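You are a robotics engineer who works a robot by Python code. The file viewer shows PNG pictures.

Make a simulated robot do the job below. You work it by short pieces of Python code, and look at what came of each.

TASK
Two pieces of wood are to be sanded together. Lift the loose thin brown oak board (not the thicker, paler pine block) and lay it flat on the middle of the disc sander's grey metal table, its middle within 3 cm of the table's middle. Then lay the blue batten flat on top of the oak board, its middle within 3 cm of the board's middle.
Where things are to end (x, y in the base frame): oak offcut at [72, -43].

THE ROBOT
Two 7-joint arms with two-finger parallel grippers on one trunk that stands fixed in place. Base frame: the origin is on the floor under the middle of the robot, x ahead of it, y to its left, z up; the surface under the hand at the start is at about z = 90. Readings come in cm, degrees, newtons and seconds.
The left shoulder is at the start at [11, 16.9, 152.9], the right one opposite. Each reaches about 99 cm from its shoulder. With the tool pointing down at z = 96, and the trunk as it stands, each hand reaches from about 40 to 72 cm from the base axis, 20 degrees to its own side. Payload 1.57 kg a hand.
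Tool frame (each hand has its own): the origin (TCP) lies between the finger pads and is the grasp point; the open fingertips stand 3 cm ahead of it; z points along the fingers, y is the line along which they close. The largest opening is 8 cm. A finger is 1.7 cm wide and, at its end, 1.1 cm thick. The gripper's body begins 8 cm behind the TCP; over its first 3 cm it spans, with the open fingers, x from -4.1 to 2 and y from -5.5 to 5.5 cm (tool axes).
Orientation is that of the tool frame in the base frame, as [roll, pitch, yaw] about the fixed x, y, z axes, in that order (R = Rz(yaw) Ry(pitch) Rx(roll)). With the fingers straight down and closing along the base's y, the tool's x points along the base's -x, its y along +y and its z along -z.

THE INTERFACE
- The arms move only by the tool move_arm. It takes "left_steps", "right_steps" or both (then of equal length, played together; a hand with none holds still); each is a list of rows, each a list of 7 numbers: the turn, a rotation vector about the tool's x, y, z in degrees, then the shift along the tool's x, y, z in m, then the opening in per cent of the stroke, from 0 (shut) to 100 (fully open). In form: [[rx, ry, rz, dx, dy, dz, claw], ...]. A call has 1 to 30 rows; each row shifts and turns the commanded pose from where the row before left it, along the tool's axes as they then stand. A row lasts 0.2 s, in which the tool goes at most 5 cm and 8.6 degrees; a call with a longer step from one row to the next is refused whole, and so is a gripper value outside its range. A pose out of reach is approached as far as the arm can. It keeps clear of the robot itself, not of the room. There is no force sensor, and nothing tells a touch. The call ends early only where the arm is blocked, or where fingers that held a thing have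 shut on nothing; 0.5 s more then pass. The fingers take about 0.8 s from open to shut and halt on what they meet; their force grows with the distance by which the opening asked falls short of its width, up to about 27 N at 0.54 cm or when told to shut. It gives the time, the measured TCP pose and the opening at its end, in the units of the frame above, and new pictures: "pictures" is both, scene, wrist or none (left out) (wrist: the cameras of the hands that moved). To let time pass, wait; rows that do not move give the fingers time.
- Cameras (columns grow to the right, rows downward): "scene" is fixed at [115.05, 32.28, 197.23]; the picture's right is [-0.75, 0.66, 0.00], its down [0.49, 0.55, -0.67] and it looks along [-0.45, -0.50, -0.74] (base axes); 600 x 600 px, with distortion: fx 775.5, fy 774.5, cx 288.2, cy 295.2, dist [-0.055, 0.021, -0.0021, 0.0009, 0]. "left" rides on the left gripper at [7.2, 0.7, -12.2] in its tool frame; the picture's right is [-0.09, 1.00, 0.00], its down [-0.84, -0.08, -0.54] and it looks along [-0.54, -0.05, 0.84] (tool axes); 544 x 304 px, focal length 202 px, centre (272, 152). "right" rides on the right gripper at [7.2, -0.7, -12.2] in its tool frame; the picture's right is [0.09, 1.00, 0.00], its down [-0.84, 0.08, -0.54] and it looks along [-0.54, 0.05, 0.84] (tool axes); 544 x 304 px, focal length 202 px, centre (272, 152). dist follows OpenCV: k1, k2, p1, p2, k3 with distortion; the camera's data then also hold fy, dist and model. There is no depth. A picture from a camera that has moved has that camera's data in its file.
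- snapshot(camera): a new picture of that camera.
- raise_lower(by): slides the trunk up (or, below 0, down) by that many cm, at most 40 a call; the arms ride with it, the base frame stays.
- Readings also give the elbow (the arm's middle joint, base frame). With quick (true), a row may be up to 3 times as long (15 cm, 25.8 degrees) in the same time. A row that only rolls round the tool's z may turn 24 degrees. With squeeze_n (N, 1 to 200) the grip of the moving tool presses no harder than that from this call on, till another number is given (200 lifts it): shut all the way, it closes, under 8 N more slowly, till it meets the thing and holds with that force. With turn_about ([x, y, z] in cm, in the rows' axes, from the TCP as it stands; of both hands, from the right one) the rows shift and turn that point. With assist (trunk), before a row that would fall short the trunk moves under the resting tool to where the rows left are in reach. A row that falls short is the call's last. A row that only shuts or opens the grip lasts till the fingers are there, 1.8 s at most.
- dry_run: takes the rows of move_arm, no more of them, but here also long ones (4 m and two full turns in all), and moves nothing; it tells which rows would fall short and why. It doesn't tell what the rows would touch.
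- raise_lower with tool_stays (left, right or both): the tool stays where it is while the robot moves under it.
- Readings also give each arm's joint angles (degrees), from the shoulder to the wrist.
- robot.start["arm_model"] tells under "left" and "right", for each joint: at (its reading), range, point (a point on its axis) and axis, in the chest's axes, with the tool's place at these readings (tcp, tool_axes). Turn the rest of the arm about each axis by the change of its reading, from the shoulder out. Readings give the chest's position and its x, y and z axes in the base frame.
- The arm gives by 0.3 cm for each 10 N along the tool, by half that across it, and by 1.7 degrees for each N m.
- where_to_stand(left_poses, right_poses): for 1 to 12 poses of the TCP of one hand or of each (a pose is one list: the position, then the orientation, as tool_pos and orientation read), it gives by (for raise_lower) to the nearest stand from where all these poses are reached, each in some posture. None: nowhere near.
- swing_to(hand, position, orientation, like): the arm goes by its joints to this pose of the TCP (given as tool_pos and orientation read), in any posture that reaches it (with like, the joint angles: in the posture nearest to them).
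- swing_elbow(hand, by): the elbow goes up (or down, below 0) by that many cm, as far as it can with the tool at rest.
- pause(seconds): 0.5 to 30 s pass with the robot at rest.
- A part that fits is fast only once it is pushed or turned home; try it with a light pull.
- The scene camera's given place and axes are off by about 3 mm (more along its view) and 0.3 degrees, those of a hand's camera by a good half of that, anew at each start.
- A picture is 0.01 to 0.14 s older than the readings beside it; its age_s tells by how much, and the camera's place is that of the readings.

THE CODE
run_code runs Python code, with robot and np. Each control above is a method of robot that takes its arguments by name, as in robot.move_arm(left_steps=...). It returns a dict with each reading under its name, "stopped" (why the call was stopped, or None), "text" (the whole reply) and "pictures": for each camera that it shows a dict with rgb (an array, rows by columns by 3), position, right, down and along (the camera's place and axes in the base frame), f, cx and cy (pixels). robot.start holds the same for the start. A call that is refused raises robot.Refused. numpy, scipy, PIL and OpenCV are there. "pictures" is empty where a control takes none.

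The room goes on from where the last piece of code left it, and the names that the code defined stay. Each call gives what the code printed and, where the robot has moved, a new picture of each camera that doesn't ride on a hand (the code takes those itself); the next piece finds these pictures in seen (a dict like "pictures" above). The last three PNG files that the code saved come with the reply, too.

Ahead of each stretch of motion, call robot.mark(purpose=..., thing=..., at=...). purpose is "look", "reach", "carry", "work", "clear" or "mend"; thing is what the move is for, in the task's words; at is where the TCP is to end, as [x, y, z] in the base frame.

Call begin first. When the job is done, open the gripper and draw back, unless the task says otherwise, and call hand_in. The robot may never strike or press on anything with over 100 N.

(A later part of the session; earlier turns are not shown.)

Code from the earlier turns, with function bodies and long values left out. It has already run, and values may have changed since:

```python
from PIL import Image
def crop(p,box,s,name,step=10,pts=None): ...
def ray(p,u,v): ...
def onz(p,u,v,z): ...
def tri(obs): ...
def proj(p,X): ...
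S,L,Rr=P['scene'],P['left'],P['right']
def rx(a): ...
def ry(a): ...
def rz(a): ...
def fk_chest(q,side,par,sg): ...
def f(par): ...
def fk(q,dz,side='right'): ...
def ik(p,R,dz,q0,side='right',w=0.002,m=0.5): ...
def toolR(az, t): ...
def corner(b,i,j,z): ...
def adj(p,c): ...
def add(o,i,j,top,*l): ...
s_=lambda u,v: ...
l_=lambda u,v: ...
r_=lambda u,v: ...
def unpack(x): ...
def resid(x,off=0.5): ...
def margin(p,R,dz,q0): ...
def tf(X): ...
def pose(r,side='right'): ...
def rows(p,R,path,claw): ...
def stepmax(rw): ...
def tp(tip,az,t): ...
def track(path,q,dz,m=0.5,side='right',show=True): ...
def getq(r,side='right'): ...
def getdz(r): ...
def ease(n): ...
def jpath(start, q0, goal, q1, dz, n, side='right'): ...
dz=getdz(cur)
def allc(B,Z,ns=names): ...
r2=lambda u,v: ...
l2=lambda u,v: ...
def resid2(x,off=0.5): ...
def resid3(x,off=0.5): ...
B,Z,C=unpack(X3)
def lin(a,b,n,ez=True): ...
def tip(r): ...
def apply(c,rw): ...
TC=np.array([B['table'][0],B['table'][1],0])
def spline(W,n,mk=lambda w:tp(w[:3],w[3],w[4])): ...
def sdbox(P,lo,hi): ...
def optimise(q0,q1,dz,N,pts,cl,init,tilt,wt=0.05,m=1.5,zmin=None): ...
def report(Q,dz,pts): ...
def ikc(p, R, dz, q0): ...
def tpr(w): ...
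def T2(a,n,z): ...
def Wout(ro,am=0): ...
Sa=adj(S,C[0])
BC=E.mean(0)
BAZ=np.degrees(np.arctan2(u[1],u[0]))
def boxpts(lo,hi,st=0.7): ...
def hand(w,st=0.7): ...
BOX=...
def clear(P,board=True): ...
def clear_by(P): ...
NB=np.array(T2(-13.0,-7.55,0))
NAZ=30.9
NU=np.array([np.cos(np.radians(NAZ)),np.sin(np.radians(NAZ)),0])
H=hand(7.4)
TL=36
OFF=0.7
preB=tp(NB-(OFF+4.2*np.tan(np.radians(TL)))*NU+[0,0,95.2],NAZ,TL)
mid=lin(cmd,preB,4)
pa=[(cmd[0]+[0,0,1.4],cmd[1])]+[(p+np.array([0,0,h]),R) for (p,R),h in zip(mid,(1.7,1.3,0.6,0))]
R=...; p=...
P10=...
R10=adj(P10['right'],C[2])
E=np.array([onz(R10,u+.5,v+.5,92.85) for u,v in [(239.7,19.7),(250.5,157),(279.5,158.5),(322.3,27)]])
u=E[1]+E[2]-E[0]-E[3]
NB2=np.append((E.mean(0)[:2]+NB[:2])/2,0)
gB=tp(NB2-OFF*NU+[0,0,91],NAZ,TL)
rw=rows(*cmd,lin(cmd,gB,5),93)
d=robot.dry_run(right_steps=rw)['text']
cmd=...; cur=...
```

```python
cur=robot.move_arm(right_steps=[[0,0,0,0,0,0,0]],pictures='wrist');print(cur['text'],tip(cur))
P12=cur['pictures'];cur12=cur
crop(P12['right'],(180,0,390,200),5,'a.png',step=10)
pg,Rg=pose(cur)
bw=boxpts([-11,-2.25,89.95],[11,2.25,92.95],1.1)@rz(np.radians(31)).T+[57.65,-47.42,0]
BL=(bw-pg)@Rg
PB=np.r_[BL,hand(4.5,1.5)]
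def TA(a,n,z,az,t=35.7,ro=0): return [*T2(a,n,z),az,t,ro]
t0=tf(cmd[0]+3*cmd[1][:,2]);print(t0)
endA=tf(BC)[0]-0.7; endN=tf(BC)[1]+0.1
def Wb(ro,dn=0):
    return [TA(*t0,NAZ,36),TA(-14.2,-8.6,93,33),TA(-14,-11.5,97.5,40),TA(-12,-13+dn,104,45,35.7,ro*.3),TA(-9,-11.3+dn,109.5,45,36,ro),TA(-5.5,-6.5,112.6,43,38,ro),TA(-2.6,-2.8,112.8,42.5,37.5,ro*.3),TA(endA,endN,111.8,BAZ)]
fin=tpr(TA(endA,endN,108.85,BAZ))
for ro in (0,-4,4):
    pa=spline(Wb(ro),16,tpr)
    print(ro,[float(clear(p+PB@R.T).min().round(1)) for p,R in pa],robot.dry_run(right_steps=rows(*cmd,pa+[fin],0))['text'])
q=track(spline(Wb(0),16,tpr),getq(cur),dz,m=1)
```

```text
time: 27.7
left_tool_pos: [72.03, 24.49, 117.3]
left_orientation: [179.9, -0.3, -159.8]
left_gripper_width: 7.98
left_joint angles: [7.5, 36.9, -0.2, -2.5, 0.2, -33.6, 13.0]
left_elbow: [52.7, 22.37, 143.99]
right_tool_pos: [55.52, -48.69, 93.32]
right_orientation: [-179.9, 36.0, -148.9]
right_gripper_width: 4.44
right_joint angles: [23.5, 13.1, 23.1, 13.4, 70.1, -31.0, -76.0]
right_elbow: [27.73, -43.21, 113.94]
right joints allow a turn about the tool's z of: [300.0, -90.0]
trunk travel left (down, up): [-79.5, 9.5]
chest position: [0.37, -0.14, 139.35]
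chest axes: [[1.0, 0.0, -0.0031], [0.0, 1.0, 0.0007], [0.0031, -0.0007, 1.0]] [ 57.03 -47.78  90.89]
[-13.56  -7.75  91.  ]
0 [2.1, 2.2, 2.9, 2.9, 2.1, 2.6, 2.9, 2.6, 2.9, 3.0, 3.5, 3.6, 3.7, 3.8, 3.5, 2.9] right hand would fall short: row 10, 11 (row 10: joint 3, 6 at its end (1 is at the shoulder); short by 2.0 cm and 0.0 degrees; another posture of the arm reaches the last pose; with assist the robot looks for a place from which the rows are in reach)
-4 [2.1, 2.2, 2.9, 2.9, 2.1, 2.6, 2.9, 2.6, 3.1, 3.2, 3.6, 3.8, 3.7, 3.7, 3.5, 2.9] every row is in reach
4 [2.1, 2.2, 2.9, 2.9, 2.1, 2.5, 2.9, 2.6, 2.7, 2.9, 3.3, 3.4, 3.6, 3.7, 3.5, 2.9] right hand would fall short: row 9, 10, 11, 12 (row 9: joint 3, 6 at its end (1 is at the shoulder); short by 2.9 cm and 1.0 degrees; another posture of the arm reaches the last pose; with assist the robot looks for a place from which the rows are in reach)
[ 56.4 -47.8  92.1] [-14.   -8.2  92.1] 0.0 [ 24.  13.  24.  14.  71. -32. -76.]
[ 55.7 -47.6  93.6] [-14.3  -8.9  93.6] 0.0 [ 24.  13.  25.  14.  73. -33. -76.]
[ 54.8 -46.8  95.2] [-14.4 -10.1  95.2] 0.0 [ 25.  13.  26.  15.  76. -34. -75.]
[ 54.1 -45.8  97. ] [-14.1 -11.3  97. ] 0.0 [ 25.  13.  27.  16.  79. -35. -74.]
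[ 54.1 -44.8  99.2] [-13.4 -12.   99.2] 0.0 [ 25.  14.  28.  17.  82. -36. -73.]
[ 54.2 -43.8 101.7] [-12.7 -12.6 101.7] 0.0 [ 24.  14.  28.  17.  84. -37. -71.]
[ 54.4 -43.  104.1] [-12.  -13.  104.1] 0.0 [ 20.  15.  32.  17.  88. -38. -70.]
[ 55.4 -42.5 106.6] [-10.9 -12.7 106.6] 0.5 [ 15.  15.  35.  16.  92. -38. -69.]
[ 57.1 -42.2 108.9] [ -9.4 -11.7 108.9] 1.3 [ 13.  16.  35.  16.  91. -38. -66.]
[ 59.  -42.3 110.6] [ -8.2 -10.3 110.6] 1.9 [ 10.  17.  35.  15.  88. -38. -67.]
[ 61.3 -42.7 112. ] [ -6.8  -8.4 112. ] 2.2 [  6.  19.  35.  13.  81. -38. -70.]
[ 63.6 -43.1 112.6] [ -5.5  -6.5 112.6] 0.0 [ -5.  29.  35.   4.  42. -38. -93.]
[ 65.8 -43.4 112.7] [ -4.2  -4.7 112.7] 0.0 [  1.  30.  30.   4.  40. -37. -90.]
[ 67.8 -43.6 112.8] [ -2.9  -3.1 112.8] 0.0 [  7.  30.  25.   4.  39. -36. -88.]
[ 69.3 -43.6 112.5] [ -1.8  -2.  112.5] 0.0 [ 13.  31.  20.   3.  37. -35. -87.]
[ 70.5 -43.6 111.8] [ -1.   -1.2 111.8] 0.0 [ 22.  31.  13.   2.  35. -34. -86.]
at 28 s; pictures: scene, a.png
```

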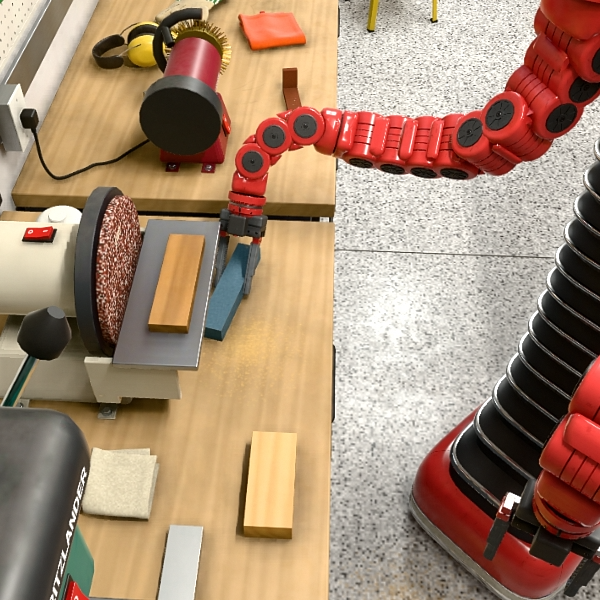

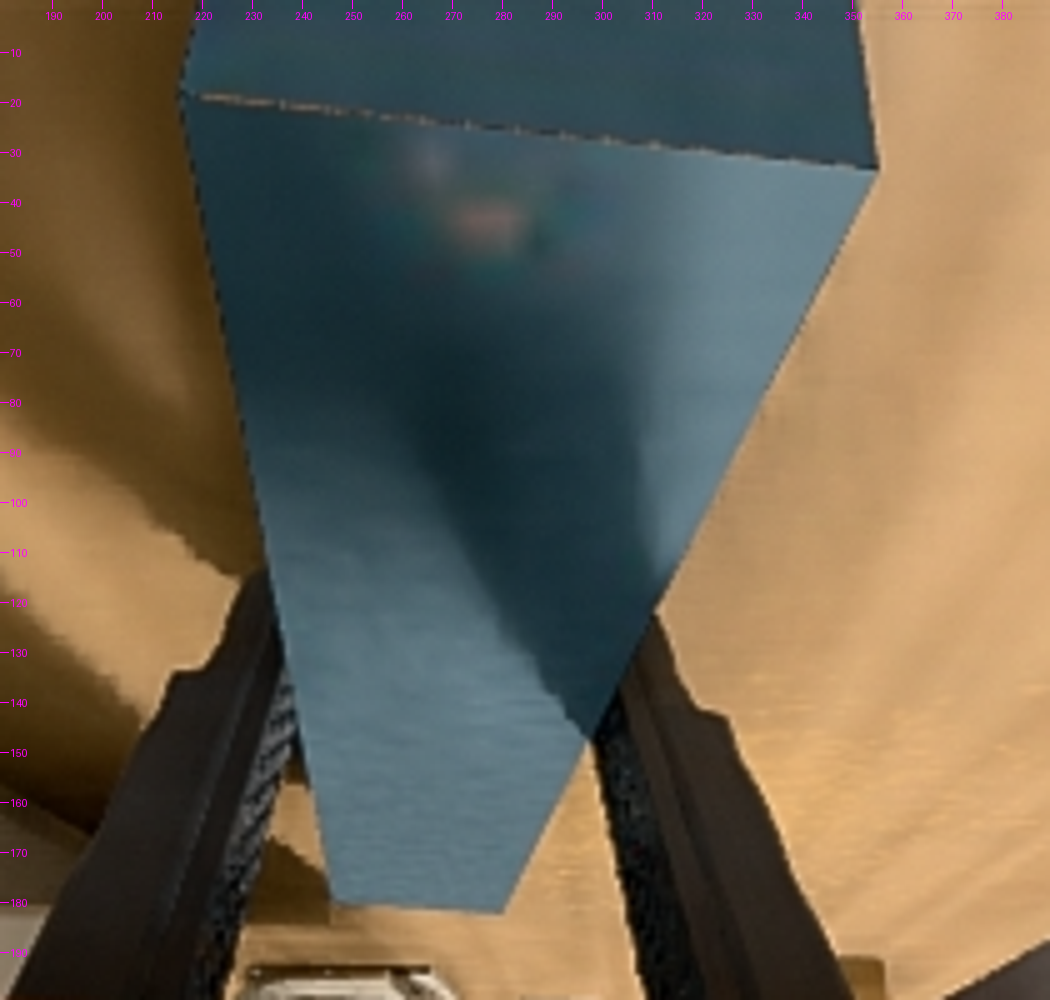

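```python
def Wb(ro):
    return [TA(*t0,NAZ,36),TA(-14.2,-8.8,93,33.5,36),TA(-13.8,-11.9,97.5,42,36),TA(-11.5,-13,104,45.5,36,ro*.45),TA(-8.3,-11.3,109.5,45,36,ro),TA(-5,-6.5,112.6,43,37.5,ro),TA(-2.5,-2.8,112.9,42.5,37.5,ro*.35),TA(endA,endN,111.8,BAZ,36)]
fin=tpr(TA(endA,endN,108.85,BAZ,36))
for ro in (-6,-8):
    pa=spline(Wb(ro),18,tpr)
    print(ro,[float(clear(p+PB@R.T).min().round(1)) for p,R in pa],robot.dry_run(right_steps=rows(*cmd,pa+[fin],0))['text'],stepmax(rows(*cmd,pa,0)))
    q=track(pa+[fin],getq(cur),dz,m=1)
```

```text
-6 [2.2, 2.2, 2.7, 3.4, 2.6, 2.5, 2.8, 2.9, 2.6, 2.9, 3.3, 3.5, 3.7, 3.8, 3.8, 3.8, 3.5, 3.0] every row is in reach (np.float64(3.3), np.float64(2.5))
[ 56.4 -47.8  92. ] [-13.9  -8.3  92. ] 0.0 [ 24.  13.  23.  13.  71. -32. -76.]
[ 55.7 -47.5  93.2] [-14.2  -8.9  93.2] 0.0 [ 24.  13.  24.  14.  72. -33. -76.]
[ 55.  -46.9  94.5] [-14.4  -9.9  94.5] 0.0 [ 25.  13.  25.  15.  75. -34. -77.]
[ 54.2 -46.   96. ] [-14.2 -11.1  96. ] 0.0 [ 25.  13.  26.  15.  77. -35. -77.]
[ 53.9 -45.   97.8] [-13.7 -12.   97.8] 0.0 [ 25.  13.  27.  16.  80. -36. -75.]
[ 54.  -44.1  99.8] [-13.  -12.5  99.8] 0.0 [ 25.  14.  28.  17.  83. -37. -73.]
[ 54.4 -43.3 102. ] [-12.2 -12.9 102. ] 0.0 [ 25.  14.  29.  18.  86. -37. -71.]
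[ 54.8 -42.7 104.2] [-11.4 -13.  104.2] 0.0 [ 24.  14.  30.  19.  88. -37. -68.]
[ 55.7 -42.1 106.4] [-10.4 -12.7 106.4] 0.0 [ 24.  15.  30.  19.  90. -37. -65.]
[ 57.2 -41.7 108.4] [ -9.1 -12.  108.4] 0.0 [ 22.  15.  30.  19.  89. -37. -63.]
[ 58.8 -41.7 110. ] [ -7.9 -10.9 110. ] 0.0 [ 20.  17.  30.  19.  86. -38. -63.]
[ 60.7 -42.  111.4] [ -6.8  -9.3 111.4] 0.0 [ 13.  18.  32.  16.  84. -38. -66.]
[ 62.8 -42.5 112.3] [ -5.7  -7.5 112.3] 0.1 [  4.  20.  35.  13.  77. -38. -73.]
[ 64.7 -42.9 112.7] [ -4.6  -5.8 112.7] 0.0 [  2.  22.  33.  11.  67. -38. -77.]
[ 66.6 -43.3 112.8] [ -3.5  -4.2 112.8] 0.0 [  7.  25.  28.  10.  57. -38. -78.]
[ 68.2 -43.5 112.9] [ -2.6  -2.9 112.9] 0.0 [ 13.  26.  22.   8.  49. -37. -79.]
[ 69.5 -43.6 112.5] [ -1.7  -1.9 112.5] 0.0 [ 18.  28.  17.   7.  43. -36. -80.]
[ 70.5 -43.6 111.8] [ -1.   -1.2 111.8] 0.0 [ 26.  30.  11.   4.  38. -35. -82.]
[ 70.5 -43.6 108.8] [ -1.   -1.2 108.8] 0.0 [ 26.  29.  11.   4.  38. -34. -84.]
-8 [2.2, 2.2, 2.7, 3.4, 2.6, 2.5, 2.9, 2.9, 2.6, 3.0, 3.4, 3.6, 3.8, 3.9, 3.8, 3.8, 3.5, 3.0] every row is in reach (np.float64(3.3), np.float64(2.5))
[ 56.4 -47.8  92. ] [-13.9  -8.3  92. ] 0.0 [ 24.  13.  23.  13.  71. -32. -76.]
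[ 55.7 -47.5  93.2] [-14.2  -8.9  93.2] 0.0 [ 24.  13.  24.  14.  72. -33. -76.]
[ 55.  -46.9  94.5] [-14.4  -9.9  94.5] 0.0 [ 25.  13.  25.  15.  75. -34. -77.]
[ 54.2 -46.   96. ] [-14.2 -11.1  96. ] 0.0 [ 25.  13.  26.  15.  77. -35. -77.]
[ 53.9 -45.   97.8] [-13.7 -12.   97.8] 0.0 [ 25.  13.  27.  16.  80. -36. -75.]
[ 54.  -44.1  99.8] [-13.  -12.5  99.8] 0.0 [ 25.  13.  28.  17.  83. -37. -73.]
[ 54.4 -43.3 102. ] [-12.2 -12.9 102. ] 0.0 [ 25.  14.  29.  18.  86. -37. -71.]
[ 54.8 -42.7 104.2] [-11.4 -13.  104.2] 0.0 [ 25.  14.  30.  19.  89. -37. -68.]
[ 55.7 -42.1 106.4] [-10.4 -12.7 106.4] 0.0 [ 24.  14.  30.  20.  91. -37. -65.]
[ 57.2 -41.7 108.4] [ -9.1 -12.  108.4] 0.0 [ 23.  15.  31.  20.  91. -37. -63.]
[ 58.8 -41.7 110. ] [ -7.9 -10.9 110. ] 0.0 [ 21.  16.  30.  20.  88. -37. -62.]
[ 60.7 -42.  111.4] [ -6.8  -9.3 111.4] 0.0 [ 19.  17.  29.  18.  83. -38. -63.]
[ 62.8 -42.5 112.3] [ -5.7  -7.5 112.3] 0.0 [ 17.  19.  28.  17.  77. -38. -65.]
[ 64.7 -42.9 112.7] [ -4.6  -5.8 112.7] 0.0 [ 16.  20.  26.  16.  70. -38. -67.]
[ 66.6 -43.3 112.8] [ -3.5  -4.2 112.8] 0.0 [ 14.  23.  24.  13.  61. -38. -73.]
[ 68.2 -43.5 112.9] [ -2.6  -2.9 112.9] 0.0 [ 17.  25.  20.  10.  52. -38. -75.]
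[ 69.5 -43.6 112.5] [ -1.7  -1.9 112.5] 0.0 [ 21.  27.  15.   8.  45. -37. -78.]
[ 70.5 -43.6 111.8] [ -1.   -1.2 111.8] 0.0 [ 28.  29.  10.   5.  38. -35. -81.]
[ 70.5 -43.6 108.8] [ -1.   -1.2 108.8] 0.0 [ 28.  28.   9.   5.  39. -34. -82.]
at 28 s; pictures: scene
```

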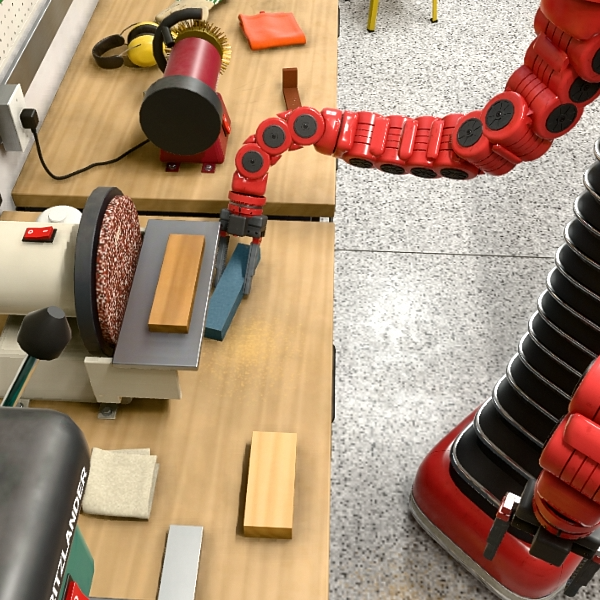

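```python
pa=spline(Wb(-8),18,tpr);rw=rows(*cmd,pa,0)
robot.mark(purpose='carry',thing='blue batten',at=[float(v) for v in fin[0]])
cur=robot.move_arm(right_steps=rw,pictures='both');cmd=apply(cmd,rw);print(cur['text'],tip(cur),tf(tip(cur)),cmd[0])
P13=cur['pictures'];cur13=cur
p,R=pose(cur)
bcn=(np.array([corner([57.65,-47.42,31.1,22,4.5],i,j,z) for i in(-1,1) for j in(-1,1) for z in (89.95,92.95)])-pg)@Rg
oak=np.array([corner([BC[0],BC[1],BAZ,19.9,5.95],i,j,107.9) for i in(-1,1) for j in(-1,1)])
crop(P13['right'],(180,0,390,200),5,'a.png',step=10)
crop(P13['scene'],(80,170,280,390),5,'b.png',pts=proj(Sa,np.r_[oak,p+bcn@R.T])-.5)
```

```text
time: 32.6
left_tool_pos: [72.05, 24.48, 117.3]
left_orientation: [179.8, -0.3, -159.8]
left_gripper_width: 7.98
left_joint angles: [7.6, 37.1, -0.3, -2.8, 0.3, -33.3, 13.0]
left_elbow: [52.42, 21.89, 144.19]
right_tool_pos: [68.87, -44.8, 114.15]
right_orientation: [-179.9, 35.9, -135.3]
right_gripper_width: 4.44
right_joint angles: [22.2, 28.9, 13.7, 5.4, 39.4, -35.6, -81.9]
right_elbow: [42.92, -43.0, 132.78]
right joints allow a turn about the tool's z of: [260.0, -100.0]
trunk travel left (down, up): [-79.5, 9.5]
chest position: [0.57, -0.15, 139.27]
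chest axes: [[1.0, -0.0001, -0.0037], [0.0001, 1.0, 0.0008], [0.0037, -0.0008, 1.0]] [ 70.12 -43.57 111.72] [ -1.25  -1.5  111.72] [ 69.22 -44.82 114.23]
at 33 s; pictures: scene, a.png, b.png
```

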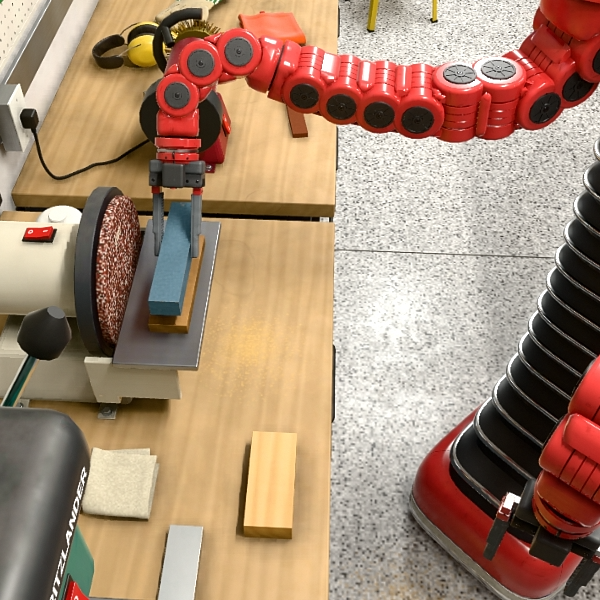

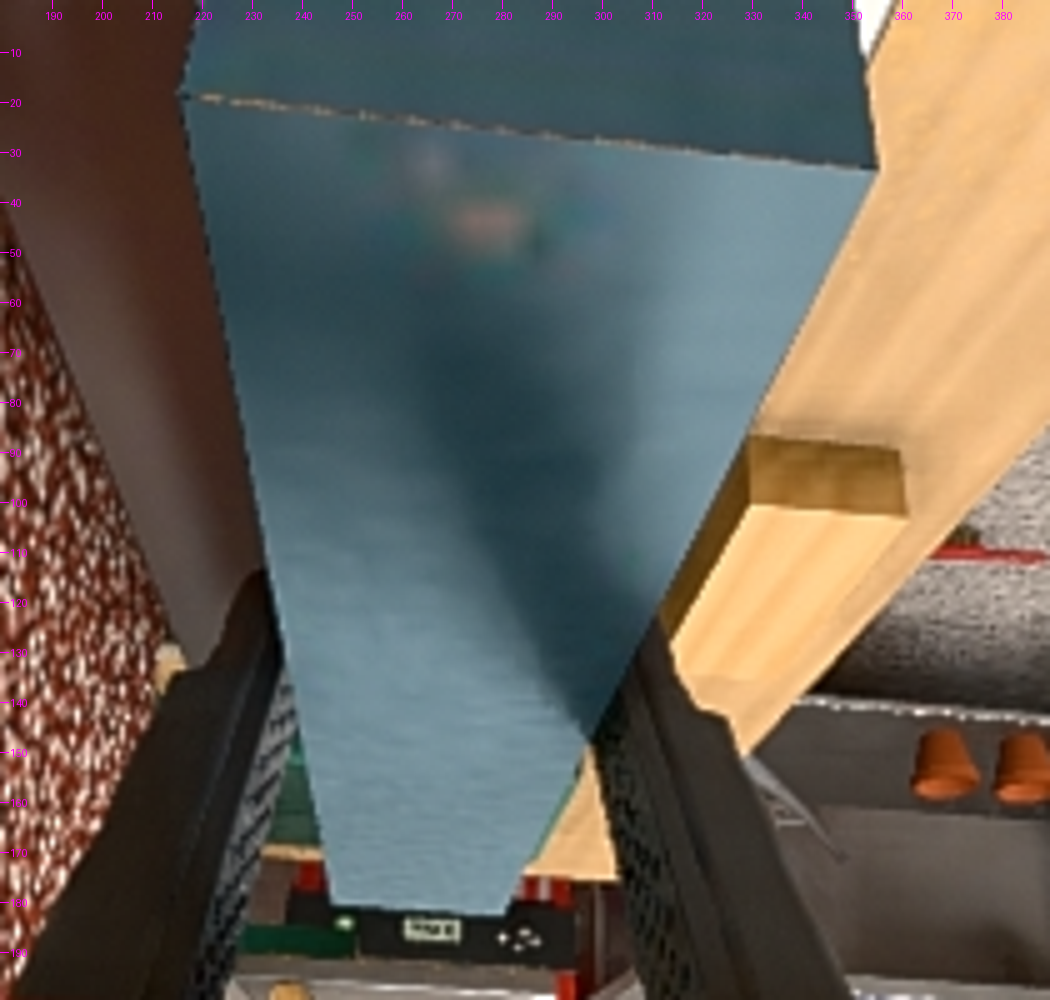

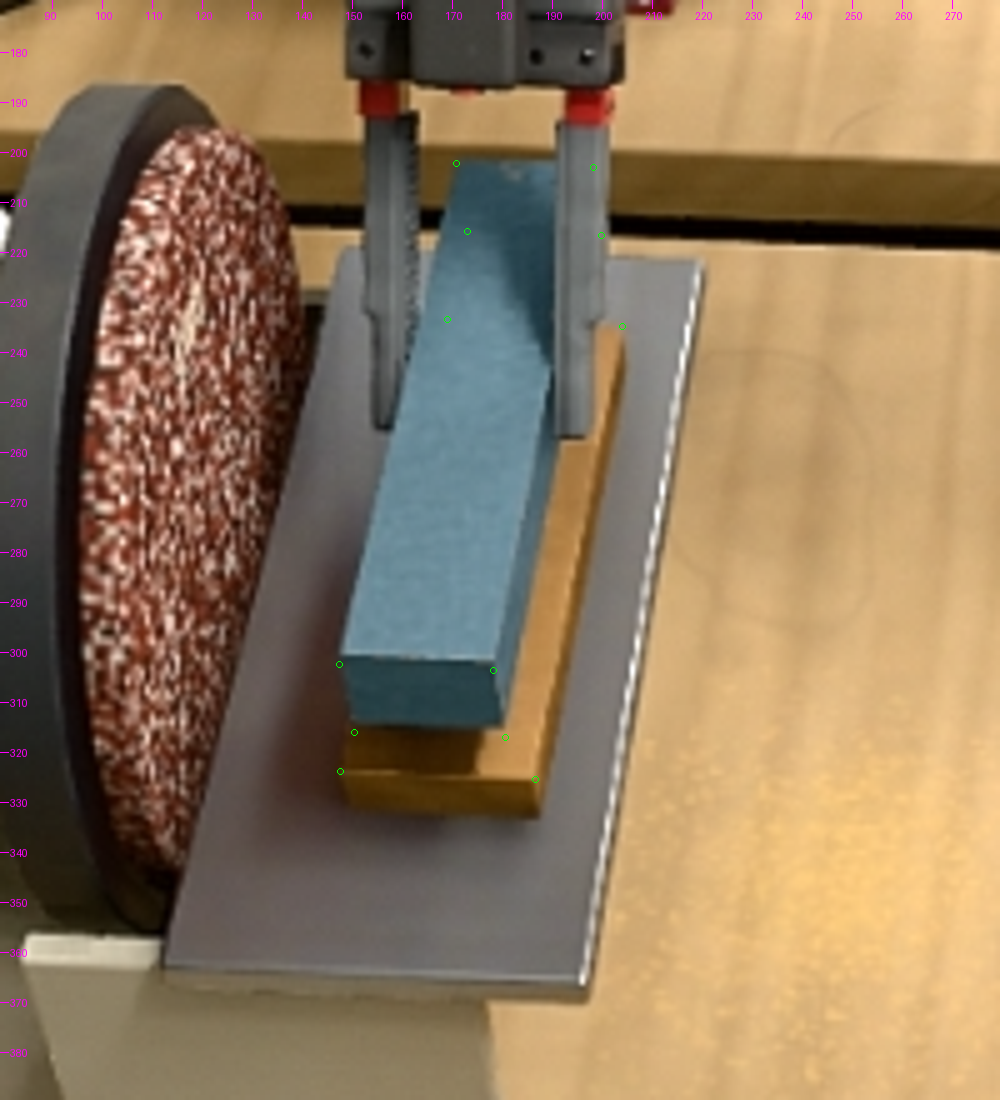

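```python
fin=tpr(TA(endA+0.35,endN+0.1,108.8,BAZ,36))
rw=rows(*cmd,lin(cmd,fin,4),0)
d=robot.dry_run(right_steps=rw)['text'];print(d)
if d.startswith('every'):
    cur=robot.move_arm(right_steps=rw,pictures='both');cmd=apply(cmd,rw);print(cur['text'],tip(cur),tf(tip(cur)),cmd[0])
    P14=cur['pictures'];p,R=pose(cur)
    crop(P14['right'],(160,0,410,200),4,'a.png',step=10)
    crop(P14['scene'],(80,170,280,390),5,'b.png',pts=proj(Sa,oak)-.5)
```

```text
every row is in reach
time: 33.8
left_tool_pos: [72.0, 24.58, 117.17]
left_orientation: [179.9, -0.3, -159.8]
left_gripper_width: 7.98
left_joint angles: [7.6, 37.0, -0.3, -2.8, 0.3, -33.4, 13.0]
left_elbow: [52.42, 21.89, 144.19]
right_tool_pos: [69.33, -44.7, 111.47]
right_orientation: [-179.7, 36.0, -135.1]
right_gripper_width: 4.44
right_joint angles: [24.0, 28.5, 12.1, 4.4, 38.8, -34.0, -83.9]
right_elbow: [43.15, -42.78, 131.13]
right joints allow a turn about the tool's z of: [260.0, -90.0]
trunk travel left (down, up): [-79.5, 9.5]
chest position: [0.39, -0.1, 139.44]
chest axes: [[1.0, 0.0, -0.0029], [0.0, 1.0, 0.0004], [0.0029, -0.0004, 1.0]] [ 70.59 -43.47 109.04] [ -0.85  -1.24 109.04] [ 69.54 -44.65 111.23]
at 34 s; pictures: scene, a.png, b.png
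```

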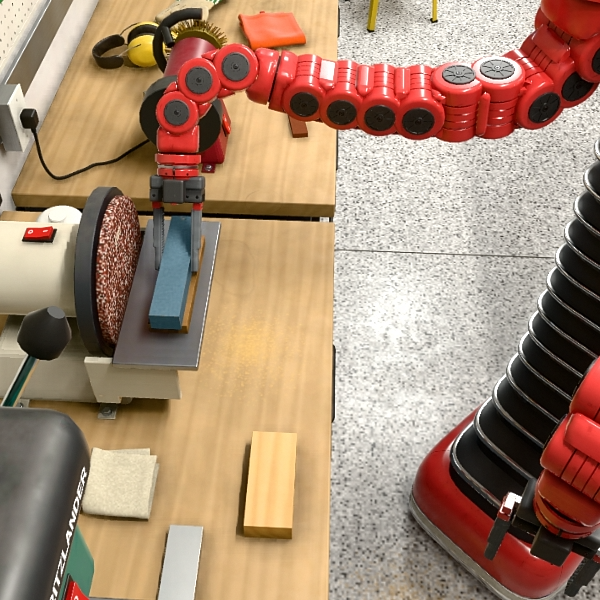

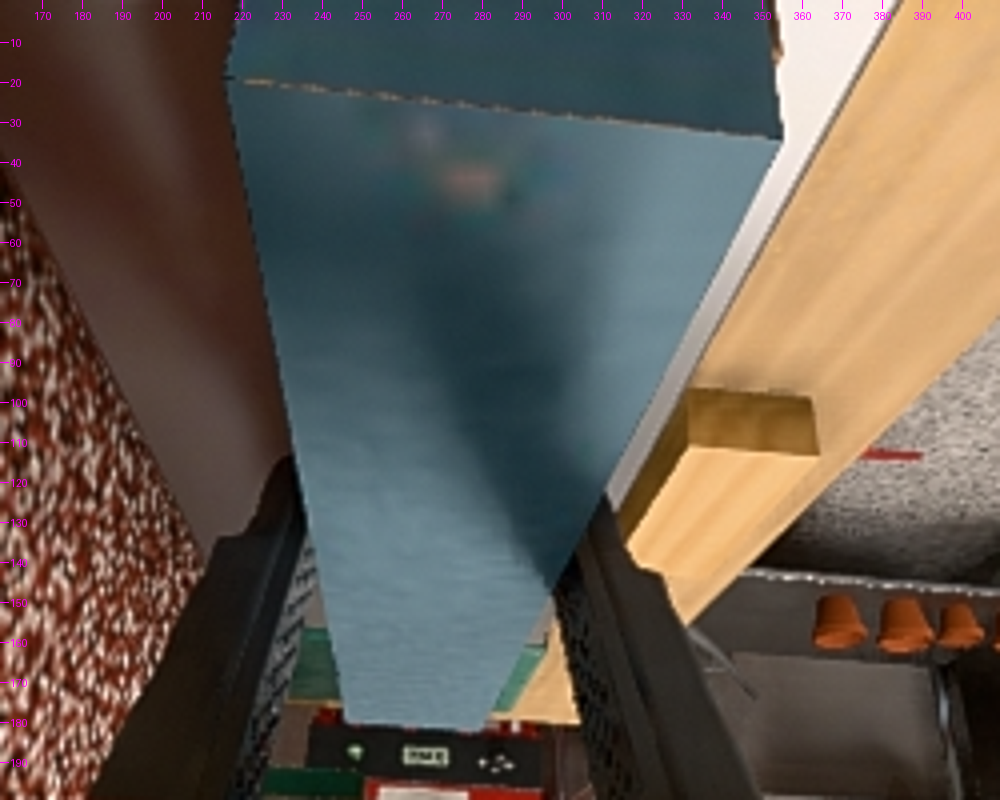

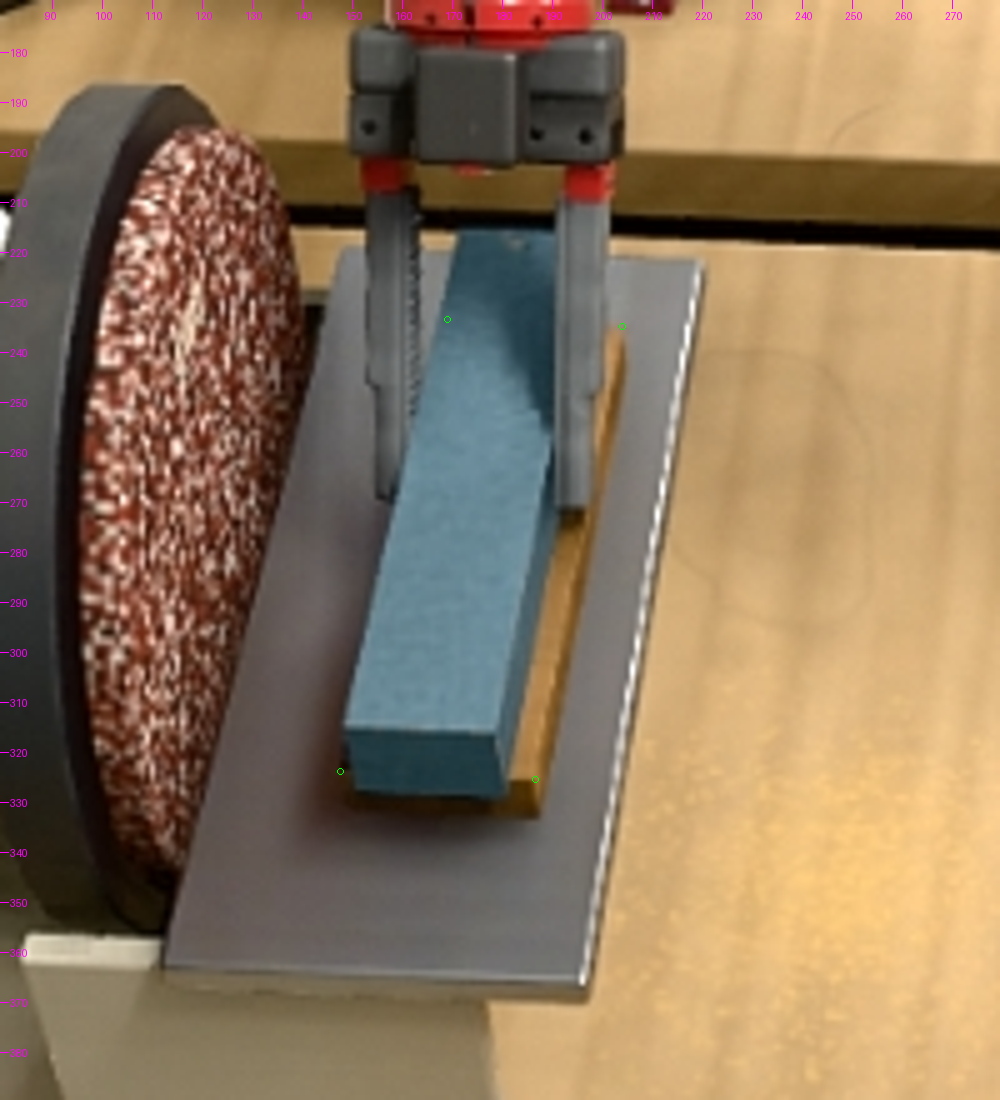

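```python
t0=tf(cmd[0]+3*cmd[1][:,2])
for ro in (0,-4,-8):
    Wr=[TA(*t0,BAZ,36),TA(-2.3,-1.3,113.3,BAZ,36),TA(-5.5,-2.2,122,38,37,ro)]
    pa=spline(Wr,6,tpr);rw=rows(*cmd,pa,100)
    d=robot.dry_run(right_steps=rw)['text'];print(ro,d,stepmax(rw),[clear_by(p+hand(8)@R.T)['disc'] for p,R in pa])
    if d.startswith('every'):break
if d.startswith('every'):
    robot.mark(purpose='clear',thing='blue batten',at=[float(v) for v in pa[-1][0]])
    cur=robot.move_arm(right_steps=[[0,0,0,0,0,0,100]]+rw,pictures='both');cmd=apply(cmd,rw);print(cur['text'],tf(tip(cur)))
    P15=cur['pictures']
    crop(P15['right'],(0,0,544,304),2,'a.png',step=50)
    crop(P15['scene'],(100,195,240,380),6,'b.png',pts=proj(Sa,oak)-.5)
```

```text
0 every row is in reach (np.float64(2.3), np.float64(2.9)) [2.9, 3.0, 3.1, 3.4, 3.6, 3.9]
time: 36.2
left_tool_pos: [72.06, 24.57, 117.23]
left_orientation: [179.9, -0.3, -159.8]
left_gripper_width: 7.98
left_joint angles: [7.2, 37.1, 0.0, -2.9, 0.1, -33.2, 12.9]
left_elbow: [52.52, 22.12, 144.52]
right_tool_pos: [64.99, -47.06, 124.58]
right_orientation: [-179.4, 37.0, -141.4]
right_gripper_width: 8.02
right_joint angles: [8.2, 33.6, 25.6, 5.2, 32.7, -39.2, -81.5]
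right_elbow: [40.49, -41.3, 140.48]
right joints allow a turn about the tool's z of: [260.0, -90.0]
trunk travel left (down, up): [-79.5, 9.5]
chest position: [0.38, -0.01, 139.57]
chest axes: [[1.0, 0.0, -0.0035], [0.0, 1.0, 0.0006], [0.0035, -0.0006, 1.0]] [ -5.56  -2.44 122.18]
at 36 s; pictures: scene, a.png, b.png
```

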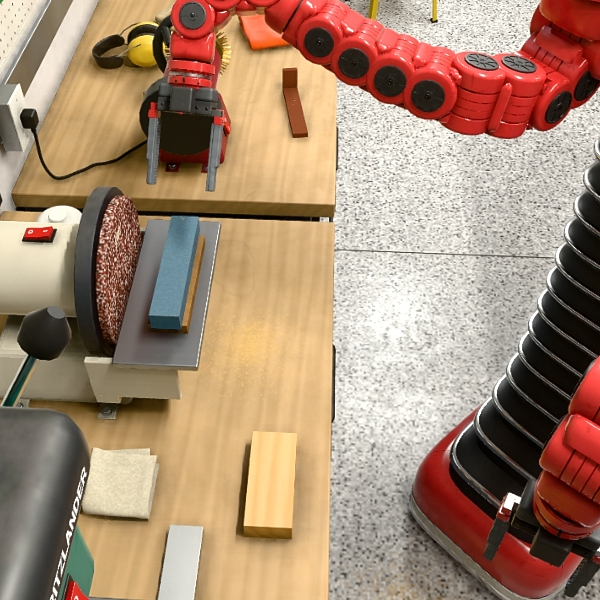

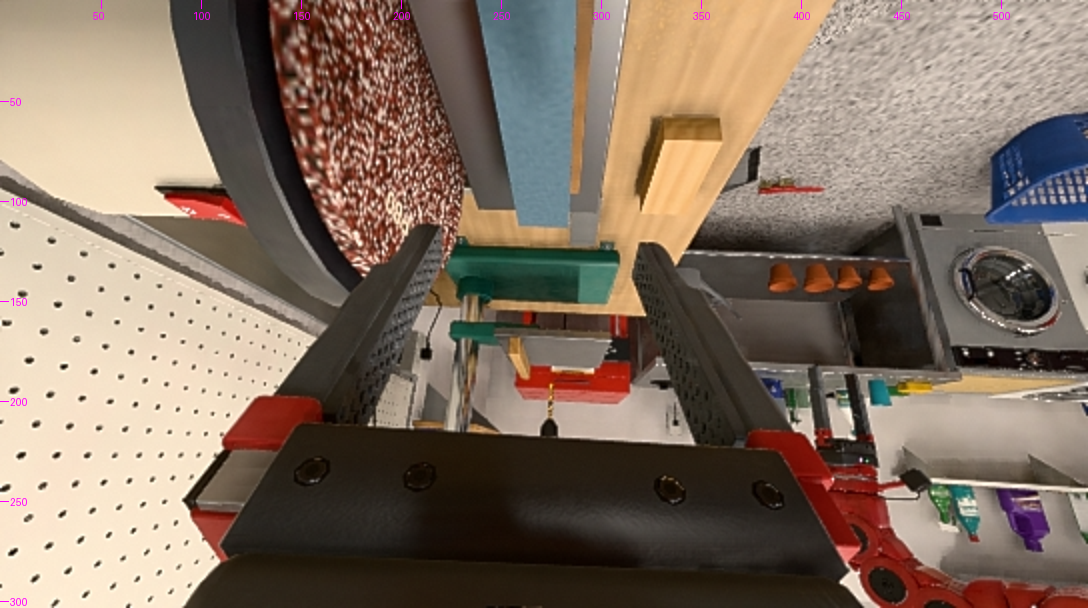

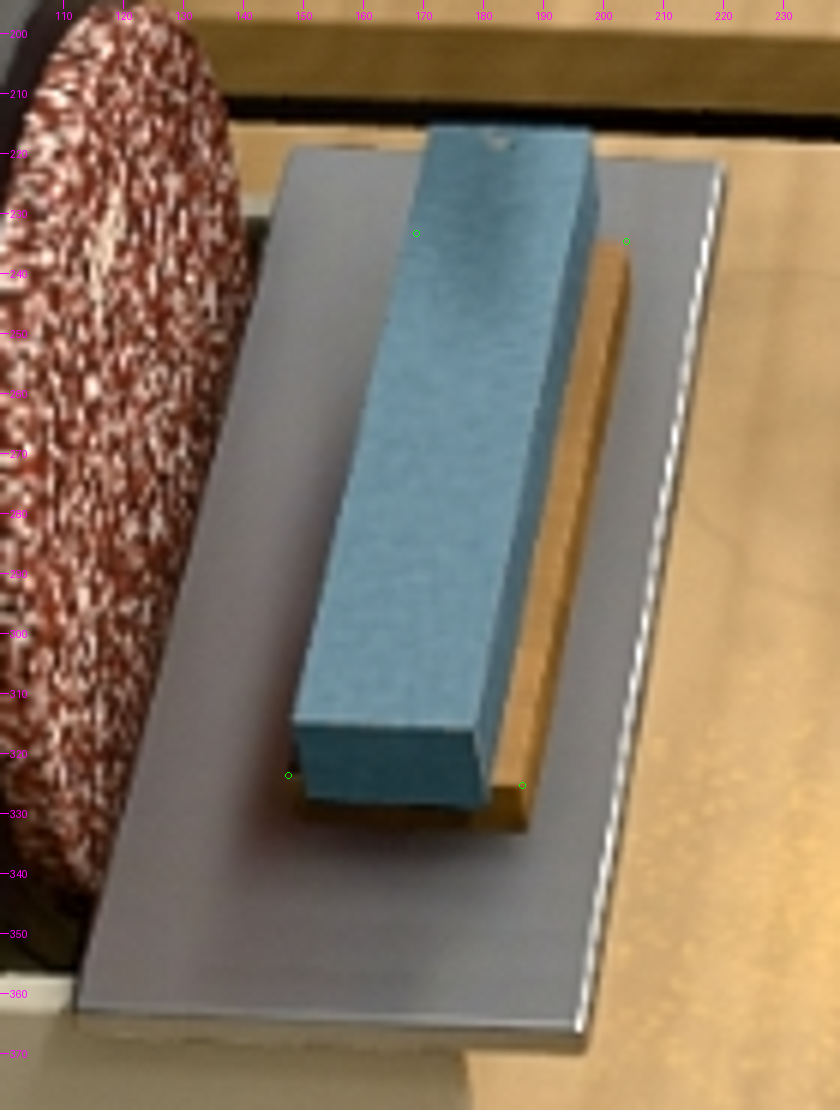

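```python
E=np.array([onz(Sa,u+.5,v+.5,110.9) for u,v in [(171,215),(198,216),(178.3,316),(148,314.7)]]);c=E.mean(0)
print('batten',c,'to board',np.linalg.norm((c-BC)[:2]),'board to table',np.linalg.norm((BC-TC)[:2]),'board to [72,-43]',np.linalg.norm(BC[:2]-[72,-43]))
Image.fromarray(np.hstack([S['rgb'],robot.snapshot(camera='scene')['pictures']['scene']['rgb']])).save('a.png')
```

```text
batten [ 70.81 -43.33 110.9 ] to board 0.32170375074245067 board to table 1.3687053330924657 board to [72,-43] 1.093955197317889
at 36 s; pictures: a.png
```

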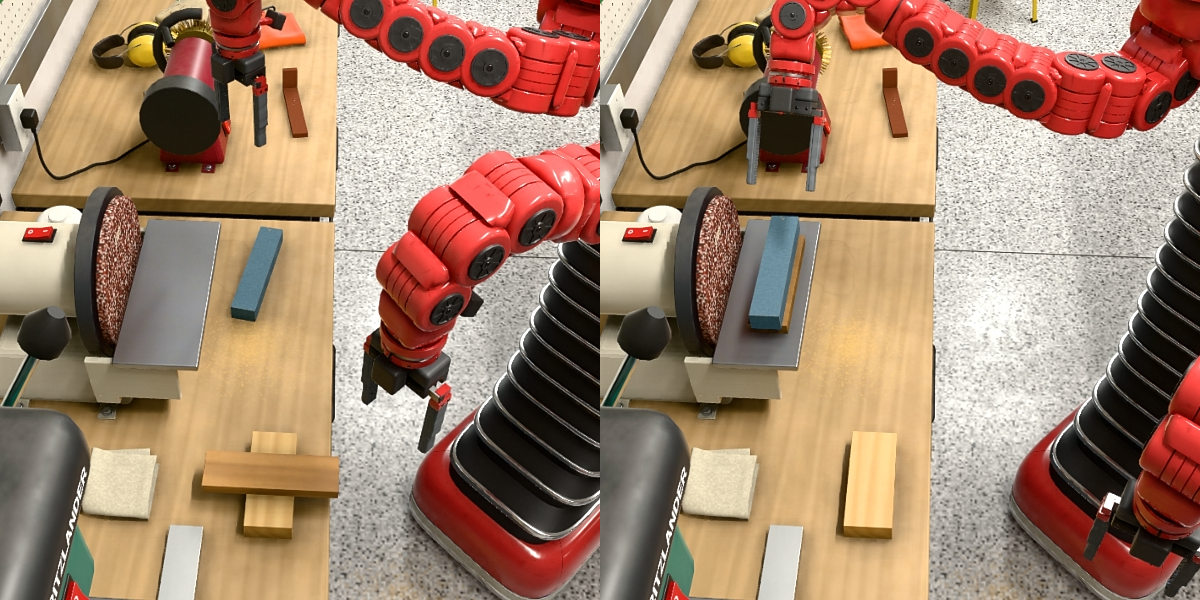

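Request:
hand_in()

```text
Handed in.
```

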